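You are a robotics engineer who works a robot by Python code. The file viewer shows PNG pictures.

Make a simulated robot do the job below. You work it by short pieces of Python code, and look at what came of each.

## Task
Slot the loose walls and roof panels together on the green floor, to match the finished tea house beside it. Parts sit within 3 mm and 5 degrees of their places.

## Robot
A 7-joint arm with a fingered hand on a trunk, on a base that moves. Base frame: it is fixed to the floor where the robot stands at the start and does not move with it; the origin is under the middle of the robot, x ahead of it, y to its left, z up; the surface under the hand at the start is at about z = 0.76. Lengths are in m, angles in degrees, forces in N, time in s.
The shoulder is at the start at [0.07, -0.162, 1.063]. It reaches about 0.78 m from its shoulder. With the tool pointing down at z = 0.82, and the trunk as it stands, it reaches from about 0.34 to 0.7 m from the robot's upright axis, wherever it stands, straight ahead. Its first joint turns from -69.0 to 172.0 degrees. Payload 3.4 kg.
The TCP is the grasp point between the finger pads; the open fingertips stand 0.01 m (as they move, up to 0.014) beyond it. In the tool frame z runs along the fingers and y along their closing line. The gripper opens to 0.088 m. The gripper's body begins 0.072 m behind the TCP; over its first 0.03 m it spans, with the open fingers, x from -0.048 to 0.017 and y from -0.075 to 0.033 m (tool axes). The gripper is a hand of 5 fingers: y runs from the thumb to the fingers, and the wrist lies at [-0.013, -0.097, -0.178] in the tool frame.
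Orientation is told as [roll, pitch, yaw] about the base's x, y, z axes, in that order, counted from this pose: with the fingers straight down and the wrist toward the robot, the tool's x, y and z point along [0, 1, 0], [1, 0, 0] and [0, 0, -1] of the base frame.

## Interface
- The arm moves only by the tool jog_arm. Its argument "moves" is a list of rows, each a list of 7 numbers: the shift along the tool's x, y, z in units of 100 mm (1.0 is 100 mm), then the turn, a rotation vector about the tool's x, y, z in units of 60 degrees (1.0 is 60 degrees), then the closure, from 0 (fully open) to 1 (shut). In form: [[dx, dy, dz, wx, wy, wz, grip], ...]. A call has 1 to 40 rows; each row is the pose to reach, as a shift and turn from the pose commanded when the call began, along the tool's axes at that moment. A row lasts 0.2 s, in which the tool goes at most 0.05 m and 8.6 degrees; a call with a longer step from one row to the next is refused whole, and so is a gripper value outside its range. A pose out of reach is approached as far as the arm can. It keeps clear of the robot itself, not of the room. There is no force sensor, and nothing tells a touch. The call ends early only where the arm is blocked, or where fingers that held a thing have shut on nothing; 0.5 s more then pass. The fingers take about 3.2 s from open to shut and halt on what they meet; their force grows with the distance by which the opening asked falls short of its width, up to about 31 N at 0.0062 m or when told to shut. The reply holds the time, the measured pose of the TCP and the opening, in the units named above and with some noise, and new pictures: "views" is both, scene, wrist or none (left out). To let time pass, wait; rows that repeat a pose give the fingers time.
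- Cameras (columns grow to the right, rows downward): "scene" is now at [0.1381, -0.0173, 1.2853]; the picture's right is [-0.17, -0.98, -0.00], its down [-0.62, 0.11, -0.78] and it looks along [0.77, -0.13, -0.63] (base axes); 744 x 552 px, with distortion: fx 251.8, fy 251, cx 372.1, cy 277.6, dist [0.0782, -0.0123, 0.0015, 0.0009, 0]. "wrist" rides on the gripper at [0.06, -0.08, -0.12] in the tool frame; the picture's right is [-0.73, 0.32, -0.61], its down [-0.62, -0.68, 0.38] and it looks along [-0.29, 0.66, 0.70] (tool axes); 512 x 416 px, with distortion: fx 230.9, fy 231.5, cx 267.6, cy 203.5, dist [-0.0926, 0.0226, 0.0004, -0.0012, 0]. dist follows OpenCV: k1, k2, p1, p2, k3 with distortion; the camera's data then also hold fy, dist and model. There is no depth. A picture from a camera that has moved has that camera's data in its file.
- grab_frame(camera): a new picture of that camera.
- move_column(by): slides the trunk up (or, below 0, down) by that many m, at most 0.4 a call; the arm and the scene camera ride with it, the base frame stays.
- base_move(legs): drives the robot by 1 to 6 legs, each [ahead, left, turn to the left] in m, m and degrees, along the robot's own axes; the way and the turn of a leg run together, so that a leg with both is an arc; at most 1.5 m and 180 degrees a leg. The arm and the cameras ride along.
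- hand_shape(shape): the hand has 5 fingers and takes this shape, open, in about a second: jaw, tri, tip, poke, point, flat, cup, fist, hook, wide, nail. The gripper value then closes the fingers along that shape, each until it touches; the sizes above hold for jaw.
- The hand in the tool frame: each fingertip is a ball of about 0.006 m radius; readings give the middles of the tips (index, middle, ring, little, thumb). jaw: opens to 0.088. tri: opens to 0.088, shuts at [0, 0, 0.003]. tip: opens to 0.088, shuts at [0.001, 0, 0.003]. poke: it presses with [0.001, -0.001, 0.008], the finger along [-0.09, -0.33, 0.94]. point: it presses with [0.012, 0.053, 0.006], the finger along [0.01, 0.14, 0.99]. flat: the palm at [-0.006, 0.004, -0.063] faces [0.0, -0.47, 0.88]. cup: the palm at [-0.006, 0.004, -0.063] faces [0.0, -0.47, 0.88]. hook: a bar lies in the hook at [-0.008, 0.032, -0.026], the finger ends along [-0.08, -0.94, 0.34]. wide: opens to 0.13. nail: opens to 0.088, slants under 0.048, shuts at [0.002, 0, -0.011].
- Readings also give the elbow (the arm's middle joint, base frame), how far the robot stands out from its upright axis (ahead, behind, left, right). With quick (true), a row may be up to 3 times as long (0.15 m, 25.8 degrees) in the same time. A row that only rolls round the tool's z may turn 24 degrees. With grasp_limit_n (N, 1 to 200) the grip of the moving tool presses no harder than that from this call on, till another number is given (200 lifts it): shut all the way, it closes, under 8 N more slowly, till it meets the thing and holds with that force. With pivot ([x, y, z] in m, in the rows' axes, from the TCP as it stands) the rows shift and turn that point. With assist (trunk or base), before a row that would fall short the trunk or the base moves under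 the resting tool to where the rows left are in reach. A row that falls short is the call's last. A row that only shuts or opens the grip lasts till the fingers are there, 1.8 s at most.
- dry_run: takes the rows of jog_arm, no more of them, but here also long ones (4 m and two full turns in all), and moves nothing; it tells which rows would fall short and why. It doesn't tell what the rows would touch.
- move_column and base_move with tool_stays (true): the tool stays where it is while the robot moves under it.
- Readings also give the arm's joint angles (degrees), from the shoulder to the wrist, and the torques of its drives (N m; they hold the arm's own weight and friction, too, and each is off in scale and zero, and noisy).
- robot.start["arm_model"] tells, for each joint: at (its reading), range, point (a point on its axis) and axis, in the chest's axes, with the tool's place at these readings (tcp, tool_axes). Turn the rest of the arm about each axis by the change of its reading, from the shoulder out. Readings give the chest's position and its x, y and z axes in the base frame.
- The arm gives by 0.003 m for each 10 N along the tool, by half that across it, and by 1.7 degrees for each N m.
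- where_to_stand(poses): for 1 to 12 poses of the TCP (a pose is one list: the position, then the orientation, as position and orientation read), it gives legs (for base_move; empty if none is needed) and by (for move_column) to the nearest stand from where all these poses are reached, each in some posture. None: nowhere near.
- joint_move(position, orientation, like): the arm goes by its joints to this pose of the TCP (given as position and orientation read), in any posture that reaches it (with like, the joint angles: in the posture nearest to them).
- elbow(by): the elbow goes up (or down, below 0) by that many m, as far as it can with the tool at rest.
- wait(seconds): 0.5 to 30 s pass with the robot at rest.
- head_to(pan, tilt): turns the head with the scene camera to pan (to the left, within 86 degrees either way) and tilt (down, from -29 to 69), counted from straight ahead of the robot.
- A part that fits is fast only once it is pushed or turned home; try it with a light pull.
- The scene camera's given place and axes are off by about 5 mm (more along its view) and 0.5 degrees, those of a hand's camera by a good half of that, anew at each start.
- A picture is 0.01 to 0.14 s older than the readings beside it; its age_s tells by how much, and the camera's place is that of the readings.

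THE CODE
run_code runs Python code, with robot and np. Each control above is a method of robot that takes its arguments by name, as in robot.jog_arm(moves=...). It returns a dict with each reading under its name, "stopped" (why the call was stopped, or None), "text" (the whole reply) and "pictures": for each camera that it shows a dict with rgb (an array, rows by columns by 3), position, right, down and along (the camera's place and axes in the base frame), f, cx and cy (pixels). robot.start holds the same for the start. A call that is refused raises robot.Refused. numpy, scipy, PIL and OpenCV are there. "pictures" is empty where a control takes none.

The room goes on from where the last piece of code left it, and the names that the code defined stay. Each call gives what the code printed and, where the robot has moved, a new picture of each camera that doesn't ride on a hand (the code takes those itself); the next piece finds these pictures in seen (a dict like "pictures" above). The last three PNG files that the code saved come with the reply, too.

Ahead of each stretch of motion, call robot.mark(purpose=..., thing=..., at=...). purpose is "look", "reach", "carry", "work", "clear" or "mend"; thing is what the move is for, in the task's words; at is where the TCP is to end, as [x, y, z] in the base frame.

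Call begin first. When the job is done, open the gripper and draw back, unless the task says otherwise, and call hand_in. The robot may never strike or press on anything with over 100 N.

Request:
begin()

```text
The code runs in /workdir/runs/start0.
time: 0.0
position: [0.4467, -0.0985, 1.0413]
orientation: [0.0, 0.1, -0.1]
finger_gap: 0.0878
shape: jaw
fingertips: [[0.0039, 0.0493, 0.0022], [-0.0087, 0.0501, 0.0033], [-0.0227, 0.0496, 0.0], [-0.0362, 0.0478, -0.0159], [0.0, -0.0504, 0.0013]]
joint angles: [128.6, 44.2, -101.4, 123.4, 85.2, -80.8, 79.4]
joint torques: [9.34, -1.74, 4.35, -2.22, -0.48, 0.07, 0.09]
elbow: [0.2591, -0.3573, 1.2098]
trunk travel left (down, up): [-0.55, 0.39]
robot x, y, heading: [0.0008, 0.0022, -0.1]
stands out: [0.51, 0.261, 0.261, 0.424]
chest position: [0.0012, -0.0021, 1.0641]
chest axes: [[1.0, 0.0, -0.0006], [0.0, 1.0, 0.0016], [0.0006, -0.0016, 1.0]]
head pan, tilt: [-9.9, 38.8]
at 0 s; pictures: scene
```

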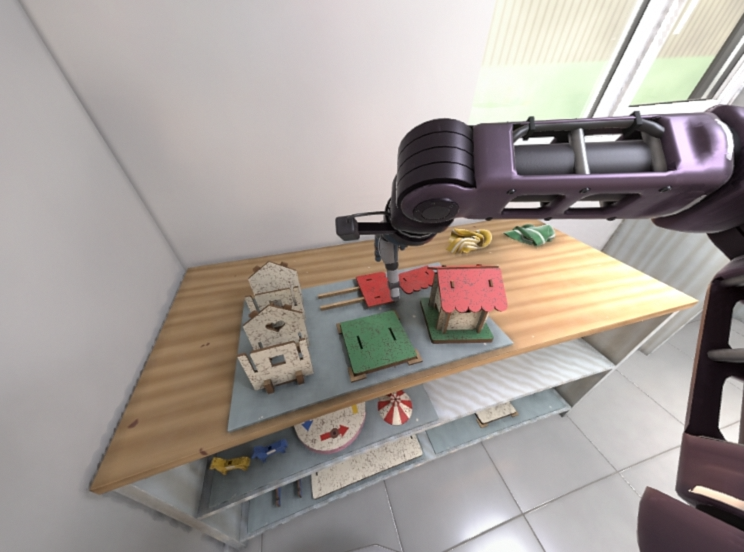

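```python
from PIL import Image
import cv2, json
print(robot.start.keys())
print({k:v for k,v in robot.start.items() if k not in('pictures',)})
s=robot.grab_frame(camera='scene')['pictures']['scene']
w=robot.grab_frame(camera='wrist')['pictures']['wrist']
print({k:v for k,v in s.items() if k!='rgb'})
print({k:v for k,v in w.items() if k!='rgb'})
def crop(p,box,sc,name):
    im=Image.fromarray(p['rgb'] if isinstance(p,dict) else p).crop(box)
    im=im.resize((int(im.width*sc),int(im.height*sc)),Image.BICUBIC); im.save(name)
crop(s,(220,240,530,440),4,'a.png')
crop(w,(0,0,512,416),2,'b.png')
S0=s;W0=w
```

```text
dict_keys(['stopped', 'text', 'time', 'position', 'orientation', 'finger_gap', 'shape', 'fingertips', 'joint angles', 'joint torques', 'elbow', 'trunk travel left (down, up)', 'robot x, y, heading', 'stands out', 'chest position', 'chest axes', 'head pan, tilt', 'pictures', 'arm_model'])
{'stopped': None, 'text': 'time: 0.0\nposition: [0.4467, -0.0985, 1.0413]\norientation: [0.0, 0.1, -0.1]\nfinger_gap: 0.0878\nshape: jaw\nfingertips: [[0.0039, 0.0493, 0.0022], [-0.0087, 0.0501, 0.0033], [-0.0227, 0.0496, 0.0], [-0.0362, 0.0478, -0.0159], [0.0, -0.0504, 0.0013]]\njoint angles: [128.6, 44.2, -101.4, 123.4, 85.2, -80.8, 79.4]\njoint torques: [9.34, -1.74, 4.35, -2.22, -0.48, 0.07, 0.09]\nelbow: [0.2591, -0.3573, 1.2098]\ntrunk travel left (down, up): [-0.55, 0.39]\nrobot x, y, heading: [0.0008, 0.0022, -0.1]\nstands out: [0.51, 0.261, 0.261, 0.424]\nchest position: [0.0012, -0.0021, 1.0641]\nchest axes: [[1.0, 0.0, -0.0006], [0.0, 1.0, 0.0016], [0.0006, -0.0016, 1.0]]\nhead pan, tilt: [-9.9, 38.8]', 'time': 0.0, 'position': [0.4467, -0.0985, 1.0413], 'orientation': [0.0, 0.1, -0.1], 'finger_gap': 0.0878, 'shape': 'jaw', 'fingertips': [[0.0039, 0.0493, 0.0022], [-0.0087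, 0.0501, 0.0033], [-0.0227, 0.0496, 0.0], [-0.0362, 0.0478, -0.0159], [0.0, -0.0504, 0.0013]], 'joint angles': [128.6, 44.2, -101.4, 123.4, 85.2, -80.8, 79.4], 'joint torques': [9.34, -1.74, 4.35, -2.22, -0.48, 0.07, 0.09], 'elbow': [0.2591, -0.3573, 1.2098], 'trunk travel left (down, up)': [-0.55, 0.39], 'robot x, y, heading': [0.0008, 0.0022, -0.1], 'stands out': [0.51, 0.261, 0.261, 0.424], 'chest position': [0.0012, -0.0021, 1.0641], 'chest axes': [[1.0, 0.0, -0.0006], [0.0, 1.0, 0.0016], [0.0006, -0.0016, 1.0]], 'head pan, tilt': [-9.9, 38.8], 'arm_model': {'at': [128.57, 44.22, -101.44, 123.38, 85.23, -80.81, 79.42], 'range': [[-66.0, 170.0], [-23.0, 147.0], [-147.0, 147.0], [2.0, 144.0], [-164.0, 164.0], [-81.0, 81.0], [-172.0, 172.0]], 'point': [[0.0694, -0.0934, 0.0002], [0.0694, -0.16, 0.0003], [0.1213, -0.2246, 0.0418], [0.2611, -0.3552, 0.1465], [0.305, -0.2797, 0.1597], [0.3478, -0.1075, 0.156], [0.3809, -0.1076, 0.112]], 'axis': [[0.0, -1.0, 0.0016], [0.6239, -0.0012, -0.7815], [0.56, -0.6968, 0.4482], [-0.5034, 0.1435, 0.8521], [0.2414, 0.9702, -0.0208], [0.7849, -0.1826, 0.5921], [0.6019, -0.0023, -0.7986]], 'slides': [False, False, False, False, False, False, False], 'tcp': [0.4447, -0.0954, -0.0219], 'tool_axes': [[0.0006, 1.0, -0.0024], [1.0, -0.0006, 0.0001], [0.0001, -0.0024, -1.0]]}}
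{'position': array([ 0.1381, -0.0173,  1.2853]), 'right': array([-0.1723, -0.985 , -0.0014]), 'down': array([-0.6172,  0.1091, -0.7792]), 'along': array([ 0.7677, -0.1334, -0.6268]), 'f': 251.8, 'cx': 372.1, 'cy': 277.6, 'fy': 251.0, 'dist': array([ 0.0782, -0.0123,  0.0015,  0.0009,  0.    ]), 'model': 'radial', 'age_s': 0.102}
{'position': array([ 0.3664, -0.0381,  1.16  ]), 'right': array([ 0.3228, -0.7272,  0.6057]), 'down': array([-0.6816, -0.6226, -0.3843]), 'along': array([ 0.6566, -0.2888, -0.6967]), 'f': 230.9, 'cx': 267.6, 'cy': 203.5, 'fy': 231.5, 'dist': array([-0.0926,  0.0226,  0.0004, -0.0012,  0.    ]), 'model': 'radial', 'age_s': 0.095}
at 0 s; pictures: a.png, b.png
```

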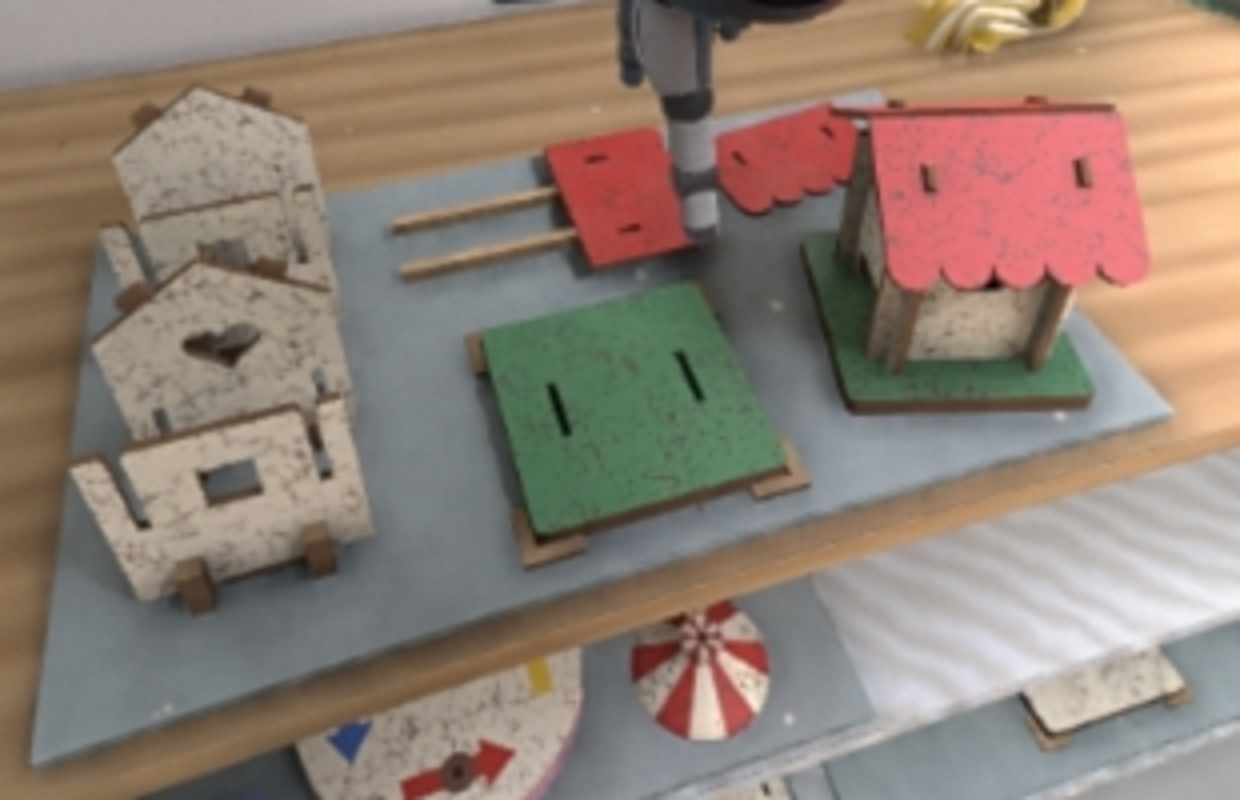

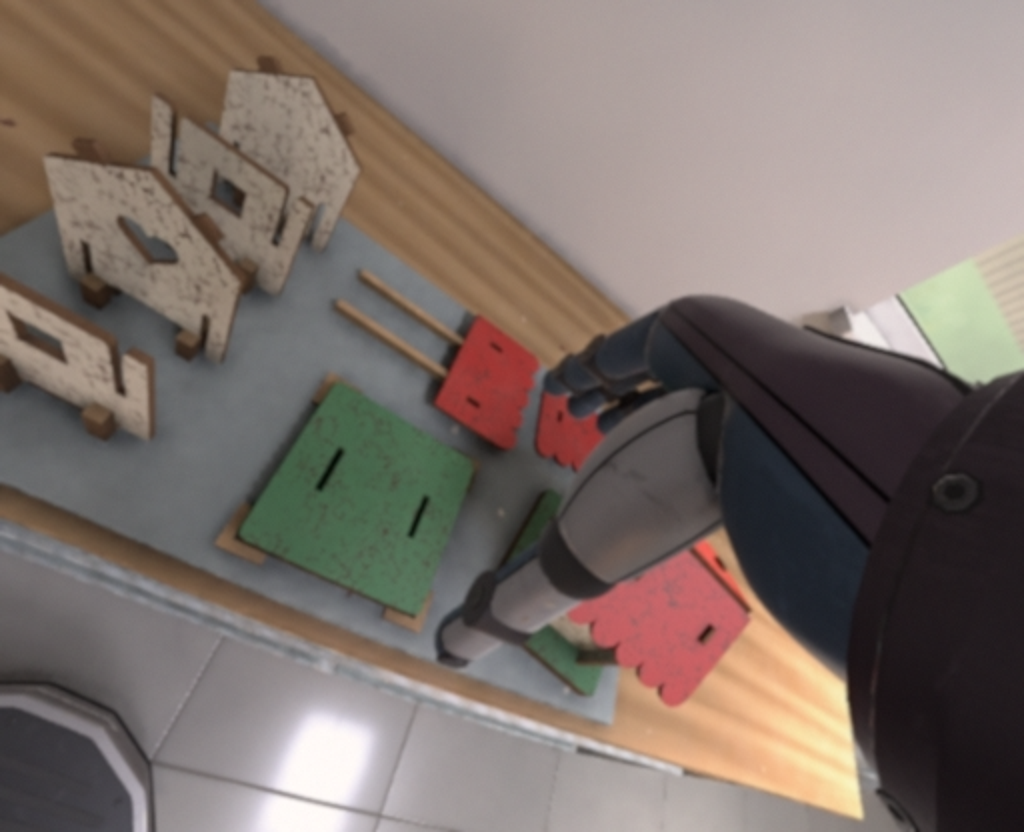

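```python
from scipy.spatial.transform import Rotation as Rot
def grab(cam,n=6):
    ps=[robot.grab_frame(camera=cam)['pictures'][cam] for i in range(n)]
    p=dict(ps[-1]); 
    p['rgbf']=np.mean([q['rgb'].astype(float) for q in ps],0)
    p['rgb']=np.clip(p['rgbf']+0.5,0,255).astype(np.uint8)
    for k in('position','right','down','along'):
        p[k]=np.mean([q[k] for q in ps],0)
    p['spread']=np.std([q['position'] for q in ps],0)
    return p
def Kof(p): return np.array([[p['f'],0,p['cx']],[0,p['fy'],p['cy']],[0,0,1.]])
def Rof(p):
    R=np.array([p['right'],p['down'],p['along']]).T
    u,_,vt=np.linalg.svd(R); return u@vt
def ray(p,uv):
    uv=np.array(uv,float).reshape(-1,1,2)
    n=cv2.undistortPointsIter(uv,Kof(p),np.array(p['dist']),None,None,(3,100,1e-10)).reshape(-1,2)
    d=np.c_[n,np.ones(len(n))]@Rof(p).T
    return d/np.linalg.norm(d,axis=1)[:,None]
def proj(p,X):
    X=np.array(X,float).reshape(-1,3)
    Xc=(X-p['position'])@Rof(p)
    x=Xc[:,0]/Xc[:,2];y=Xc[:,1]/Xc[:,2]
    k1,k2,p1,p2,k3=p['dist'];r2=x*x+y*y
    f=1+k1*r2+k2*r2**2+k3*r2**3
    xd=x*f+2*p1*x*y+p2*(r2+2*x*x);yd=y*f+p1*(r2+2*y*y)+2*p2*x*y
    return np.c_[p['f']*xd+p['cx'],p['fy']*yd+p['cy']]
def onz(p,uv,z):
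    d=ray(p,uv);t=(z-p['position'][2])/d[:,2]
    return p['position']+d*t[:,None]
def tri(*obs):
    A=np.zeros((3,3));b=np.zeros(3);L=[]
    for p,uv in obs:
        d=ray(p,uv)[0];M=np.eye(3)-np.outer(d,d);A+=M;b+=M@p['position'];L.append((M,p['position']))
    X=np.linalg.solve(A,b)
    return X,[round(float(np.linalg.norm(M@(X-o)))*1000,1) for M,o in L]
from PIL import ImageDraw
def zoom(p,box,sc,name,lines=None,grid=10,gamma=1.0,pts=None):
    a=p['rgbf'] if 'rgbf' in p else p['rgb'].astype(float)
    x0,y0,x1,y1=box
    a=a[y0:y1,x0:x1]
    a=cv2.resize(a,None,fx=sc,fy=sc,interpolation=cv2.INTER_CUBIC)
    a=255*(np.clip(a,0,255)/255)**gamma
    im=Image.fromarray(a.astype(np.uint8));d=ImageDraw.Draw(im)
    T=lambda u:((u[0]-x0+0.5)*sc,(u[1]-y0+0.5)*sc)
    if grid:
        for x in range((x0//grid+1)*grid,x1,grid):
            X=T((x,0))[0];d.line([(X,0),(X,6)],fill=(255,255,0));d.text((X-8,7),str(x),fill=(255,255,0))
            for y in range((y0//grid+1)*grid,y1,grid):
                Y=T((0,y))[1]; d.ellipse([X-1,Y-1,X+1,Y+1],fill=(0,255,255))
        for y in range((y0//grid+1)*grid,y1,grid):
            Y=T((0,y))[1];d.line([(0,Y),(6,Y)],fill=(255,255,0));d.text((8,Y-5),str(y),fill=(255,255,0))
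    for L in (lines or []):
        col=(0,255,0)
        if isinstance(L,tuple): L,col=L
        L=np.array(L);P=np.concatenate([np.linspace(L[i],L[i+1],6) for i in range(len(L)-1)])
        d.line([T(u) for u in proj(p,P)],fill=col)
    for X in (pts if pts is not None else []):
        u=T(proj(p,X)[0]);d.ellipse([u[0]-3,u[1]-3,u[0]+3,u[1]+3],outline=(255,0,255))
    im.save(name)
np.set_printoptions(precision=4,suppress=True,linewidth=150)
S0=grab('scene',10);W0=grab('wrist',10)
print(S0['spread'],W0['spread'])
zoom(S0,(225,250,335,400),8,'a.png')
zoom(S0,(310,255,450,390),8,'b.png')
zoom(S0,(400,250,520,360),9,'c.png',gamma=0.75)
```

```text
[0. 0. 0.] [0. 0. 0.]
at 0 s; pictures: a.png, b.png, c.png
```

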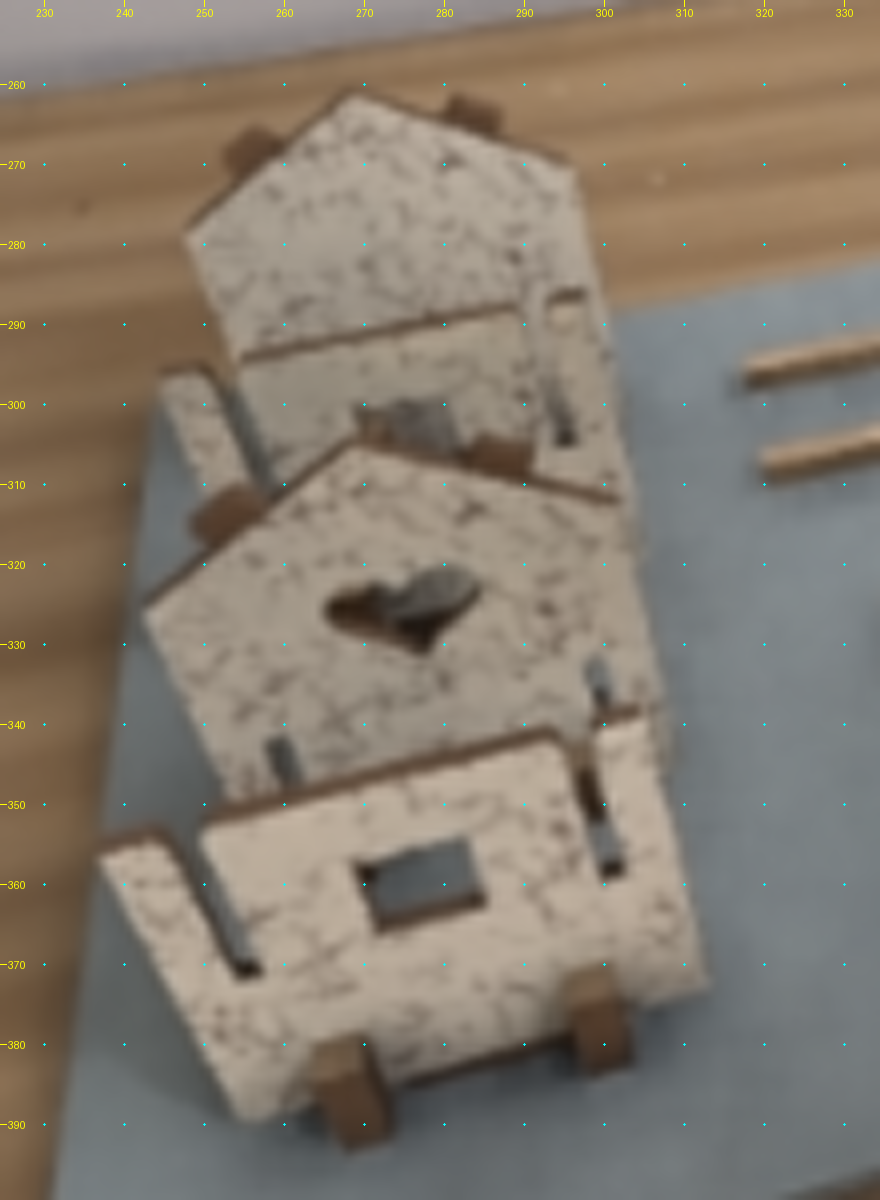

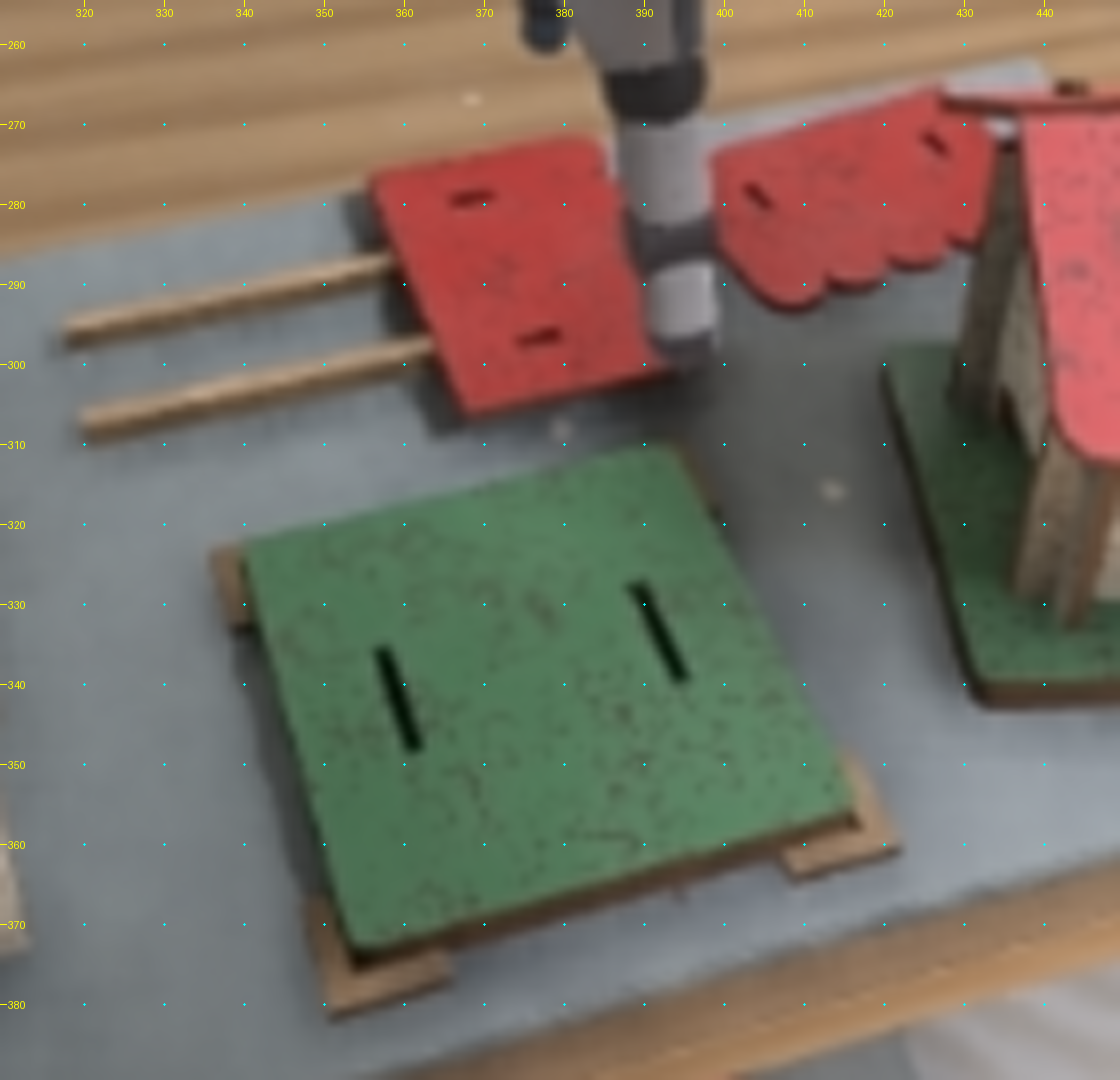

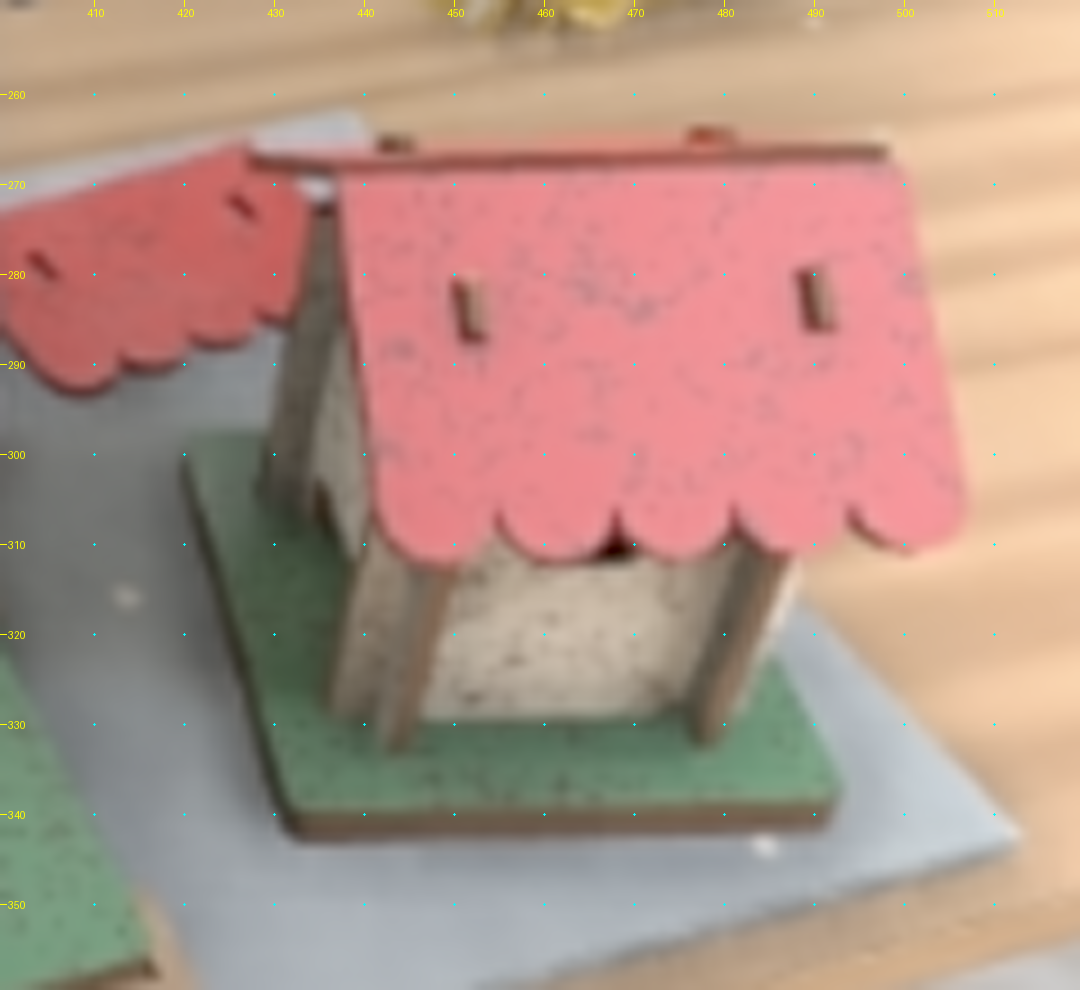

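```python
zoom(W0,(0,20,190,230),6,'a.png',gamma=0.8)
zoom(W0,(100,175,250,325),8,'b.png',gamma=0.8)
zoom(W0,(160,125,320,245),8,'c.png',gamma=0.75)
```

```text
at 0 s; pictures: a.png, b.png, c.png
```

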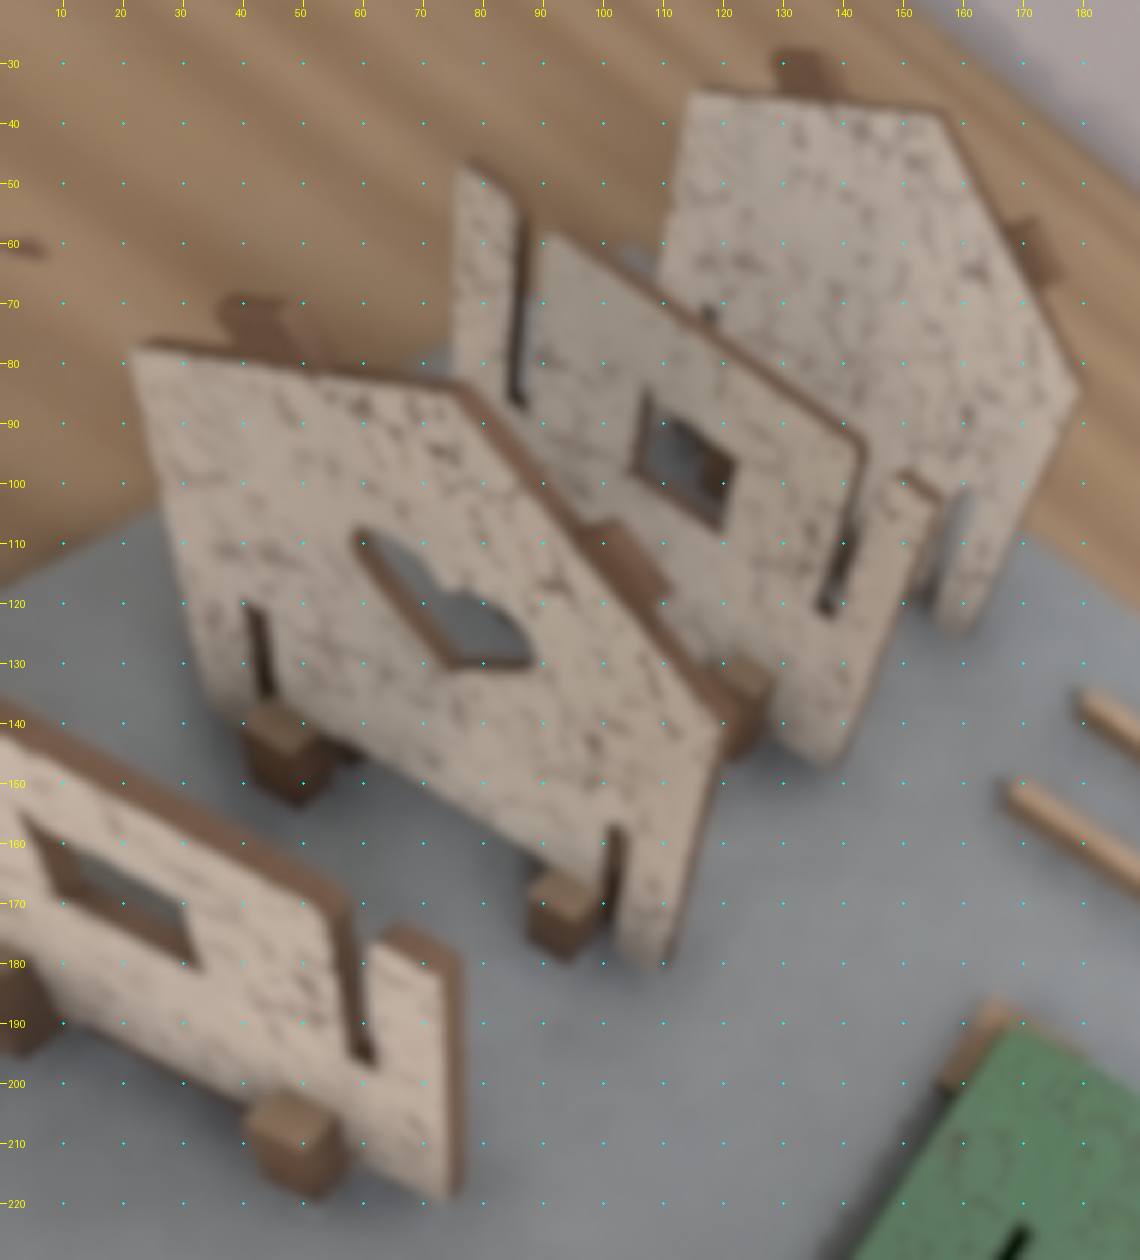

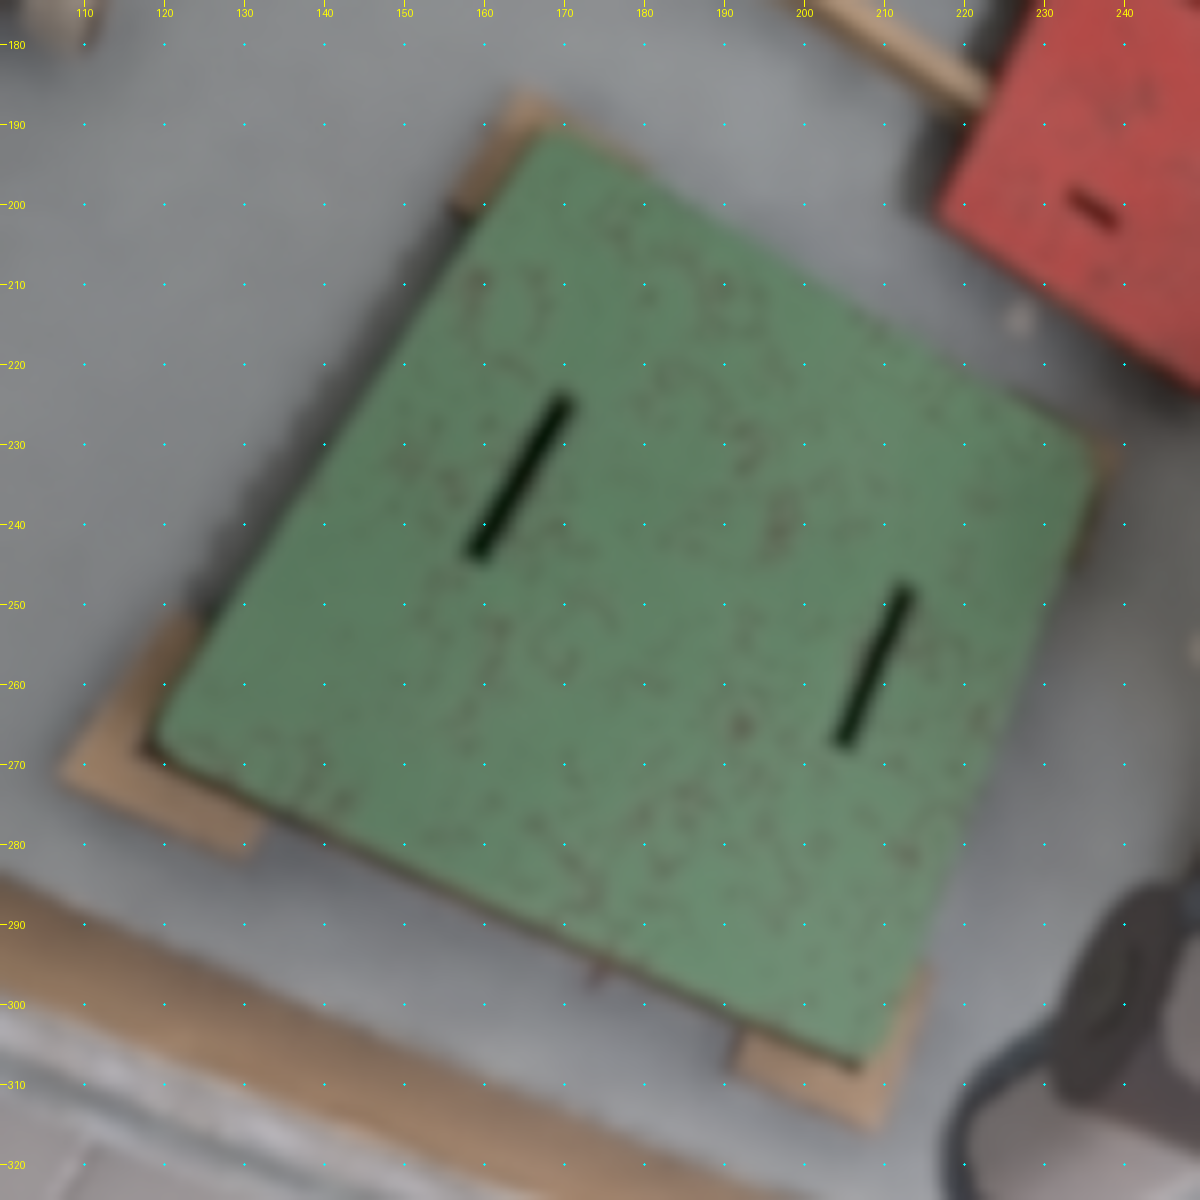

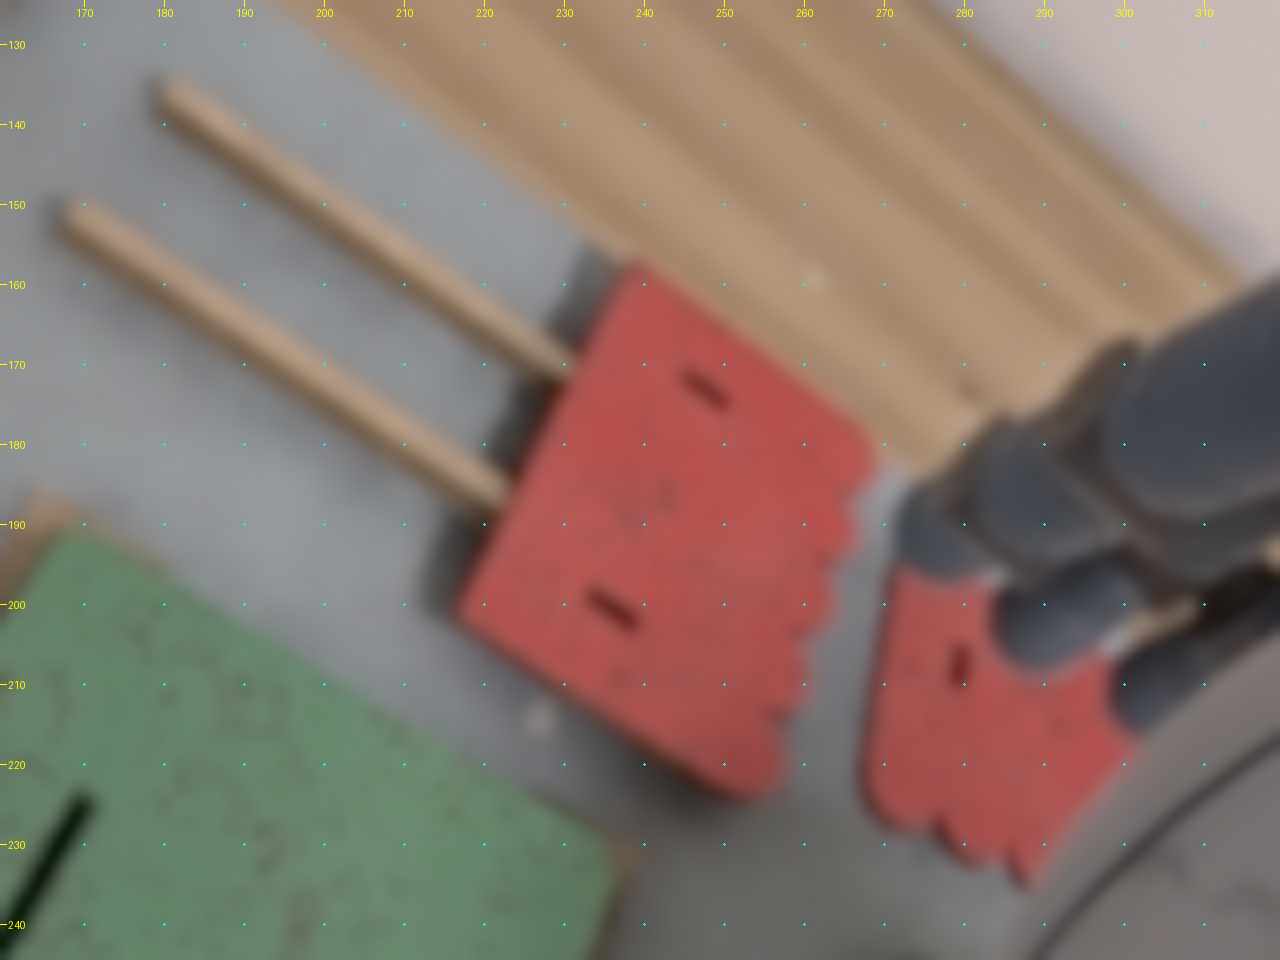

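```python
pairs={
'slotL far':((357.2,335.6),(170.3,224)),
'slotL near':((361.5,348.4),(158.7,244.3)),
'slotR far':((389,327.4),(213,247.6)),
'slotR near':((395,339.7),(204.7,267.9)),
'floor nearL':((353.6,373.5),(118,267.5)),
'floor farL':((339.5,322),(168.3,189.5)),
'floor nearR':((417,355.3),(208,307.6)),
'crumb':((379.6,308.1),(226.9,214.3)),
'roofA slot far':((368.5,279.2),(247.6,173.2)),
'roofA slot near':((376.8,296.6),(236,200.7)),
'roofA corner far':((355.5,276),(238.6,156.5)),
'roofA corner near':((368,306.2),(216.3,200.8)),
'roofB slot':((404.3,279),(279.4,207.6)),
'stick far end':((317.5,295.5),(180,136)),
'stick near end':((319.5,307.3),(167.5,151)),
'w1 win BR':((285.3,362.8),(33.3,181.3)),
'w1 win TL':((268.4,357.5),(3,155)),
'w1 slotR bottom':((301.2,358.9),(60.6,197.3)),
'w1 BR':((313.2,372.8),(73.5,219.5)),
'w1 TR':((305,339),(73,182.5)),
'heart tip':((277.5,331.3),(74.5,131.5)),
'heart apex':((268.5,305.2),(75,85)),
'heart L':((242.3,326),(21.5,78)),
'heart R':((302,312.8),(118,142)),
'heart slotL top':((258.8,342),(41.5,120)),
'heart slotR top':((298.8,332),(102,157)),
'w2 TL':((244.3,297),(75.3,47.5)),
'w2 TR':((297.7,287),(155.5,104)),
'w2 slotR bot':((295.3,305),(137,122)),
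'g2 apex':((268.6,261.4),(156,39)),
'g2 L':((247.5,279),(115,35)),
'g2 R':((296.3,270.6),(179,84.5)),
}
for k,(a,b) in pairs.items():
    X,e=tri((S0,a),(W0,b));print(k,X,e)
zoom(W0,(230,230,390,370),7,'a.png',gamma=0.7)
```

```text
slotL far [ 0.549  -0.0506  0.7645] [0.9, 0.9]
slotL near [ 0.5067 -0.0559  0.7679] [0.9, 0.9]
slotR far [ 0.5575 -0.1365  0.7698] [1.9, 1.9]
slotR near [ 0.5168 -0.1422  0.7698] [1.7, 1.7]
floor nearL [ 0.444  -0.0298  0.7706] [1.0, 1.0]
floor farL [ 0.6006 -0.0092  0.7665] [0.7, 0.7]
floor nearR [ 0.4623 -0.1801  0.7742] [1.1, 1.1]
crumb [ 0.6487 -0.1303  0.7505] [2.2, 2.2]
roofA slot far [ 0.7776 -0.1184  0.7589] [2.3, 2.3]
roofA slot near [ 0.6768 -0.127   0.7715] [2.1, 2.1]
roofA corner far [ 0.8107 -0.078   0.7512] [1.3, 1.3]
roofA corner near [ 0.6543 -0.0954  0.7581] [0.7, 0.7]
roofB slot [ 0.748  -0.2313  0.7691] [2.7, 2.7]
stick far end [0.7336 0.0509 0.7518] [0.1, 0.1]
stick near end [0.6778 0.0445 0.7546] [0.6, 0.6]
w1 win BR [0.4606 0.1064 0.8255] [0.8, 0.8]
w1 win TL [0.4564 0.1306 0.8573] [0.9, 0.9]
w1 slotR bottom [0.4642 0.0749 0.8239] [0.1, 0.1]
w1 BR [0.4663 0.0596 0.764 ] [0.5, 0.5]
w1 TR [0.4665 0.0588 0.8825] [0.5, 0.5]
heart tip [0.5436 0.1304 0.829 ] [0.7, 0.7]
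heart apex [0.5422 0.1294 0.9146] [1.6, 1.6]
heart L [0.5331 0.1887 0.8729] [0.9, 0.9]
heart R [0.5453 0.0687 0.8752] [0.0, 0.0]
heart slotL top [0.5352 0.1731 0.8127] [1.3, 1.3]
heart slotR top [0.5468 0.0872 0.8127] [0.9, 0.9]
w2 TL [0.6138 0.1987 0.883 ] [1.2, 1.2]
w2 TR [0.6448 0.0852 0.8691] [1.2, 1.2]
w2 slotR bot [0.6372 0.1001 0.8148] [0.5, 0.5]
g2 apex [0.7111 0.1525 0.9117] [2.4, 2.4]
g2 L [0.7033 0.2138 0.8682] [2.3, 2.3]
g2 R [0.7217 0.0938 0.8657] [2.1, 2.1]
at 0 s; pictures: a.png
```

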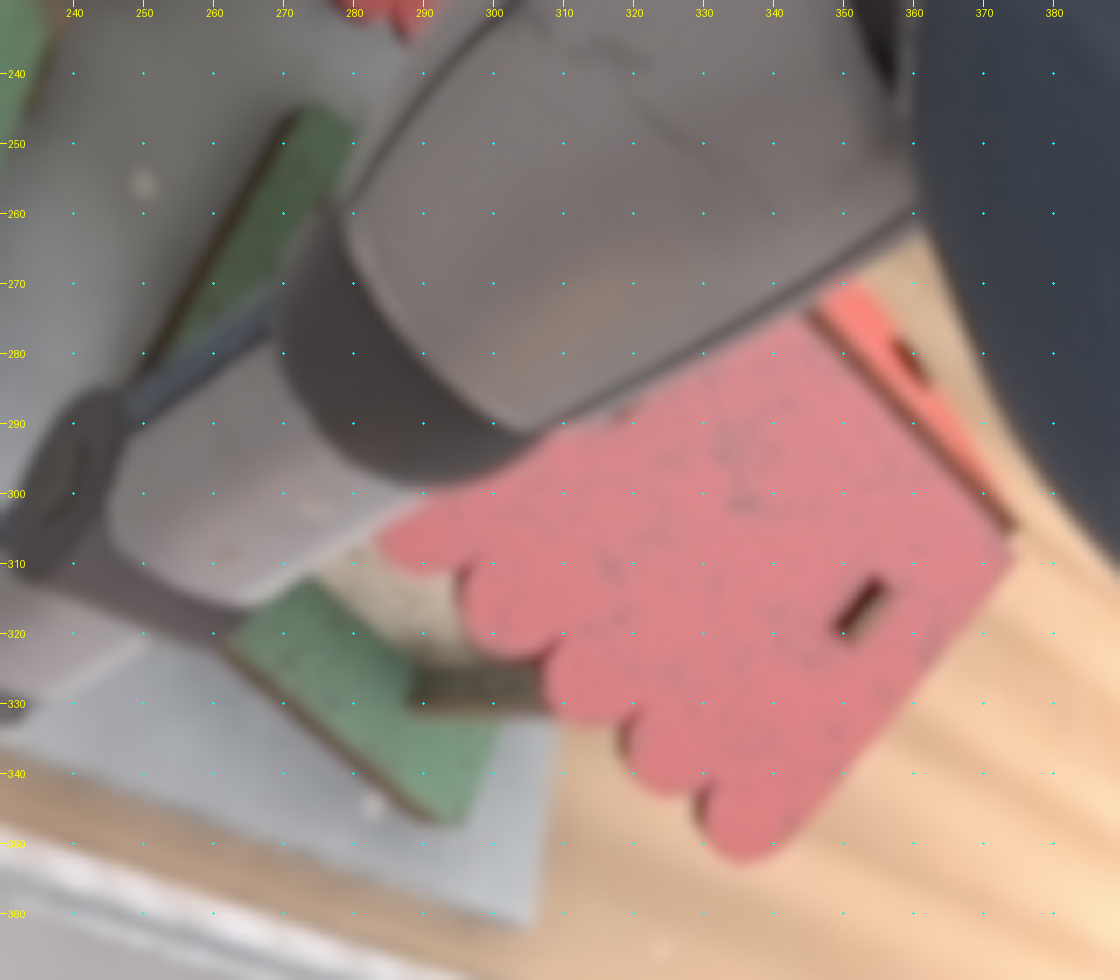

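```python
from scipy.optimize import least_squares
AM=robot.start['arm_model']
q0=np.array(AM['at']);QR=np.array(AM['range']);PT=np.array(AM['point']);AX=np.array(AM['axis']);AX/=np.linalg.norm(AX,axis=1)[:,None]
R0=np.array([[0,1,0],[1,0,0],[0,0,-1.]]).T
def ori2R(o): return Rot.from_euler('xyz',o,degrees=True).as_matrix()@R0
def R2ori(R): return Rot.from_matrix(R@R0.T).as_euler('xyz',degrees=True)
def rod(a,t):
    K=np.array([[0,-a[2],a[1]],[a[2],0,-a[0]],[-a[1],a[0],0]]);return np.eye(3)+np.sin(t)*K+(1-np.cos(t))*K@K
def fk(q,full=False):
    R=np.eye(3);t=np.zeros(3);P=[];A=[]
    for i in range(7):
        P.append(R@PT[i]+t);A.append(R@AX[i])
        Ri=rod(AX[i],np.radians(q[i]-q0[i]));ti=PT[i]-Ri@PT[i]
        t=R@ti+t;R=R@Ri
    p=R@np.array(AM['tcp'])+t;Rt=R@np.array(AM['tool_axes']).T
    return (p,Rt,np.array(P),np.array(A)) if full else (p,Rt)
def ik(p,R,chest=(0,0,1.064),head=0,seed=None,marg=6):
    Rz=rod([0,0,1],np.radians(head));pl=Rz.T@(np.array(p)-chest);Rl=Rz.T@R
    s=q0 if seed is None else np.array(seed)
    lo=QR[:,0]+marg;hi=QR[:,1]-marg;lo[3]=15
    def f(q):
        a,b=fk(q);return np.r_[(a-pl)*1000,Rot.from_matrix(b@Rl.T).as_rotvec()*300,(q-s)*0.002]
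    r=least_squares(f,np.clip(s,lo+.1,hi-.1),bounds=(lo,hi),max_nfev=60)
    return r.x,np.linalg.norm(r.fun[:6])
print('table edge',onz(S0,[(90,489),(300,420),(500,360),(697,300)],0.757))
print('mat',onz(S0,[(228,431),(513,342),(439,262)],0.758))
print('back',onz(S0,[(188,268),(540,222)],0.757))
print('shelf bottom', onz(S0,[(240,546),(570,412)],0.0))
print(np.linalg.norm(PT[3]-PT[1]),np.linalg.norm(PT[5]-PT[3]))
def Rtool(yaw,tilt=0): # tilt>0: fingers' side up (thumb at eave)
    return rod([0,0,1],np.radians(yaw))@rod([0,1,0],np.radians(-tilt))@R0
poses={'w1':((0.46,0.118,0.86),Rtool(7)),'w1up':((0.46,0.118,0.92),Rtool(7)),'L':((0.528,-0.053,0.865),Rtool(97)),'Rr':((0.537,-0.139,0.865),Rtool(97)),'Rup':((0.537,-0.139,1.0),Rtool(97)),
'w2':((0.63,0.14,0.86),Rtool(7)),'w2up':((0.63,0.14,1.0),Rtool(7)),'heart':((0.54,0.13,0.9),Rtool(7)),'g2':((0.71,0.15,0.9),Rtool(7)),'g2up':((0.68,0.1,1.03),Rtool(7)),
'gnear':((0.49,-0.1,0.91),Rtool(7)),'gnearup':((0.49,-0.1,1.04),Rtool(7)),'gfarup':((0.575,-0.09,1.04),Rtool(7)),
'A_eave':((0.72,-0.13,0.775),Rtool(97)),'A_ridge':((0.72,-0.13,0.775),Rtool(-83)),'B':((0.75,-0.28,0.77),Rtool(17)),
'R_eave':((0.537,-0.135,0.90),Rtool(97,33)),'R_ridge':((0.537,-0.135,0.90),Rtool(-83,-33)),'L_eave':((0.528,-0.057,0.90),Rtool(-83,33)),'L_ridge':((0.528,-0.057,0.90),Rtool(97,-33))}
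import time
t=time.time()
for k,(p,R) in poses.items():
    out=[]
    for h in(1.064,1.16,1.26):
        q,e=ik(p,R,(0,0,h));out.append((h,round(e,1),np.round(q).astype(int).tolist()))
    print(k,out)
print(time.time()-t)
```

```text
table edge [[ 0.3416  0.3971  0.757 ]
 [ 0.3762  0.0833  0.757 ]
 [ 0.431  -0.3703  0.757 ]
 [ 0.5313 -1.005   0.757 ]]
mat [[ 0.383   0.212   0.758 ]
 [ 0.472  -0.4294  0.758 ]
 [ 0.8307 -0.3819  0.758 ]]
back [[ 0.9466  0.4778  0.757 ]
 [ 1.0441 -0.9261  0.757 ]]
shelf bottom [[ 0.3598  0.4008  0.    ]
 [ 0.551  -1.036   0.    ]]
0.31020375561878677 0.2626069877211953
w1 [(1.064, np.float64(0.0), [107, 3, -112, 106, 62, -71, 106]), (1.16, np.float64(0.0), [92, 1, -117, 101, 47, -71, 110]), (1.26, np.float64(0.0), [77, -1, -121, 89, 34, -66, 110])]
w1up [(1.064, np.float64(0.0), [113, 4, -108, 106, 70, -72, 101]), (1.16, np.float64(0.0), [101, 2, -114, 105, 56, -71, 108]), (1.26, np.float64(0.0), [86, 0, -119, 97, 42, -70, 110])]
L [(1.064, np.float64(0.0), [93, 33, -100, 77, 128, -63, -64]), (1.16, np.float64(0.0), [85, 30, -105, 71, 129, -54, -73]), (1.26, np.float64(0.0), [73, 23, -108, 56, 134, -50, -87])]
Rr [(1.064, np.float64(0.0), [95, 40, -105, 71, 134, -69, -77]), (1.16, np.float64(0.0), [85, 37, -106, 65, 134, -62, -86]), (1.26, np.float64(0.0), [75, 29, -113, 49, 145, -58, -101])]
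Rup [(1.064, np.float64(3.1), [121, 34, -128, 67, 158, -75, -81]), (1.16, np.float64(0.0), [100, 40, -105, 71, 136, -72, -75]), (1.26, np.float64(0.0), [87, 39, -103, 68, 132, -65, -81])]
w2 [(1.064, np.float64(0.0), [95, -9, -109, 49, 74, -57, 62]), (1.16, np.float64(0.0), [79, -12, -101, 40, 58, -53, 61]), (1.26, np.float64(14.5), [64, -17, -90, 24, 41, -43, 55])]
w2up [(1.064, np.float64(0.0), [105, -11, -94, 42, 78, -71, 49]), (1.16, np.float64(0.0), [100, -9, -107, 50, 78, -60, 59]), (1.26, np.float64(0.0), [88, -11, -111, 46, 69, -53, 64])]
heart [(1.064, np.float64(0.0), [106, 1, -108, 85, 69, -67, 85]), (1.16, np.float64(0.0), [94, -1, -113, 82, 57, -63, 91]), (1.26, np.float64(0.0), [81, -4, -117, 72, 46, -57, 93])]
g2 [(1.064, np.float64(39.7), [91, -17, -90, 22, 68, -56, 39]), (1.16, np.float64(45.1), [81, -17, -90, 21, 60, -48, 42]), (1.26, np.float64(64.7), [70, -17, -90, 19, 50, -39, 47])]
g2up [(1.064, np.float64(10.5), [107, -17, -101, 15, 93, -67, 27]), (1.16, np.float64(0.0), [98, -14, -101, 24, 84, -60, 36]), (1.26, np.float64(0.0), [87, -14, -106, 24, 81, -51, 40])]
gnear [(1.064, np.float64(0.0), [110, 45, -110, 122, 62, -66, 78]), (1.16, np.float64(0.0), [95, 44, -112, 120, 45, -63, 85]), (1.26, np.float64(0.0), [80, 41, -114, 111, 29, -58, 90])]
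gnearup [(1.064, np.float64(0.0), [124, 44, -102, 114, 84, -74, 64]), (1.16, np.float64(0.0), [114, 46, -107, 121, 68, -69, 74]), (1.26, np.float64(0.0), [101, 45, -113, 122, 50, -64, 83])]
gfarup [(1.064, np.float64(0.0), [118, 35, -102, 91, 85, -70, 52]), (1.16, np.float64(0.0), [109, 37, -106, 98, 73, -62, 61]), (1.26, np.float64(0.0), [97, 36, -108, 99, 58, -57, 69])]
A_eave [(1.064, np.float64(95.0), [84, 11, -122, 15, 158, -72, -104]), (1.16, np.float64(113.8), [76, 11, -121, 15, 158, -64, -109]), (1.26, np.float64(145.2), [68, 10, -120, 15, 158, -55, -114])]
A_ridge [(1.064, np.float64(63.5), [85, -6, -141, 15, 101, -75, 108]), (1.16, np.float64(83.8), [76, -6, -141, 15, 97, -68, 114]), (1.26, np.float64(117.6), [56, -8, -12, 15, -32, -67, 106])]
B [(1.064, np.float64(44.8), [83, 20, -134, 15, 158, -37, -40]), (1.16, np.float64(68.3), [74, 19, -129, 15, 158, -28, -45]), (1.26, np.float64(106.4), [64, 18, -122, 15, 158, -19, -51])]
R_eave [(1.064, np.float64(12.6), [82, 45, -90, 64, 158, -75, -93]), (1.16, np.float64(14.4), [72, 41, -90, 55, 158, -75, -104]), (1.26, np.float64(26.8), [70, 31, -114, 40, 0, 75, 56])]
R_ridge [(1.064, np.float64(0.0), [116, 32, -125, 85, 111, -75, 127]), (1.16, np.float64(0.0), [96, 35, -112, 85, 94, -75, 131]), (1.26, np.float64(0.0), [78, 33, -103, 77, 82, -71, 130])]
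L_eave [(1.064, np.float64(156.7), [139, -17, -141, 110, 112, -75, 165]), (1.16, np.float64(171.3), [114, -4, -141, 94, 95, -75, 162]), (1.26, np.float64(163.2), [83, -4, -141, 56, 78, -75, 148])]
L_ridge [(1.064, np.float64(0.0), [108, 17, -114, 76, 115, -75, -45]), (1.16, np.float64(0.0), [96, 17, -113, 75, 105, -68, -43]), (1.26, np.float64(0.0), [84, 14, -115, 66, 99, -61, -46])]
3.9600861072540283
at 0 s; pictures: none, as the robot has not moved
```

```python
n7=np.array([np.cos(np.radians(7)),np.sin(np.radians(7)),0]);l7=np.array([-n7[1],n7[0],0])
keys=['w1','L','Rr','Rup','g2','gnearup','A_eave','A_ridge','B','R_eave','R_ridge','L_eave','L_ridge']
print(keys)
for hd in (7,25,45):
  for lat in (-0.15,-0.05,0.05,0.15):
    b=n7*0.09+l7*lat
    row=[]
    for k in keys:
        p,R=poses[k]
        row.append(int(round(min(ik(p,R,(b[0],b[1],h),hd,marg=4)[1] for h in(1.06,1.2)))))
    print(hd,lat,row)
```

```text
['w1', 'L', 'Rr', 'Rup', 'g2', 'gnearup', 'A_eave', 'A_ridge', 'B', 'R_eave', 'R_ridge', 'L_eave', 'L_ridge']
7 -0.15 [3, 0, 0, 0, 29, 0, 0, 33, 0, 0, 0, 133, 0]
7 -0.05 [0, 0, 0, 0, 0, 0, 1, 13, 0, 0, 0, 98, 0]
7 0.05 [0, 0, 0, 0, 0, 0, 25, 0, 0, 0, 0, 121, 0]
7 0.15 [0, 0, 0, 0, 0, 0, 60, 0, 33, 46, 0, 168, 0]
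25 -0.15 [0, 0, 0, 0, 0, 0, 0, 0, 0, 0, 0, 137, 0]
25 -0.05 [0, 0, 0, 0, 0, 40, 0, 0, 0, 0, 0, 149, 0]
25 0.05 [20, 0, 0, 0, 0, 48, 5, 0, 0, 0, 0, 187, 0]
25 0.15 [17, 0, 0, 0, 0, 0, 45, 0, 21, 59, 0, 181, 0]
45 -0.15 [0, 0, 0, 0, 0, 80, 0, 0, 0, 0, 0, 202, 0]
45 -0.05 [23, 0, 0, 0, 0, 94, 0, 0, 0, 0, 0, 207, 0]
45 0.05 [47, 0, 0, 0, 0, 8, 2, 0, 0, 18, 0, 196, 0]
45 0.15 [43, 0, 0, 0, 0, 43, 48, 0, 29, 78, 0, 38, 0]
at 0 s; pictures: none, as the robot has not moved
```

```python
robot.mark(purpose='reach',thing='first side wall',at=[0.46,0.118,0.87])
r=robot.base_move(legs=[[0.10,-0.04,10]])
print(r['text'])
S1=grab('scene',10);W1=grab('wrist',10)
for p in(S1,W1): print({k:p[k] for k in('position','right','down','along','spread')})
g=robot.grab_frame(camera='wrist');print(g.keys(),g['text'])
zoom(W1,(0,0,512,416),2,'b.png',grid=50)
```

```text
time: 1.5
position: [0.5618, -0.0538, 1.0398]
orientation: [0.2, 0.3, 9.7]
finger_gap: 0.0878
shape: jaw
fingertips: [[0.0039, 0.0493, 0.0022], [-0.0087, 0.0501, 0.0033], [-0.0227, 0.0496, 0.0], [-0.0362, 0.0478, -0.0159], [0.0, -0.0504, 0.0013]]
joint angles: [128.5, 44.3, -101.4, 123.3, 85.3, -80.8, 79.4]
joint torques: [9.26, -1.76, 4.85, -2.35, -0.42, 0.09, 0.09]
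elbow: [0.4222, -0.3394, 1.2102]
trunk travel left (down, up): [-0.55, 0.39]
robot x, y, heading: [0.1059, -0.0289, 9.8]
stands out: [0.511, 0.261, 0.261, 0.425]
chest position: [0.1067, -0.0341, 1.0634]
chest axes: [[0.9857, 0.1686, -0.0013], [-0.1686, 0.9857, 0.0018], [0.0016, -0.0016, 1.0]]
head pan, tilt: [-9.9, 38.8]
{'position': array([ 0.2441, -0.0254,  1.2852]), 'right': array([-0.0038, -1.    , -0.0016]), 'down': array([-0.6273,  0.0036, -0.7787]), 'along': array([ 0.7787, -0.002 , -0.6273]), 'spread': array([0., 0., 0.])}
{'position': array([ 0.4741, -0.0085,  1.16  ]), 'right': array([ 0.442 , -0.6618,  0.6056]), 'down': array([-0.5678, -0.729 , -0.3823]), 'along': array([ 0.6944, -0.1749, -0.698 ]), 'spread': array([0., 0., 0.])}
dict_keys(['stopped', 'text', 'taken', 'pictures']) taken
at 2 s; pictures: scene, b.png
```

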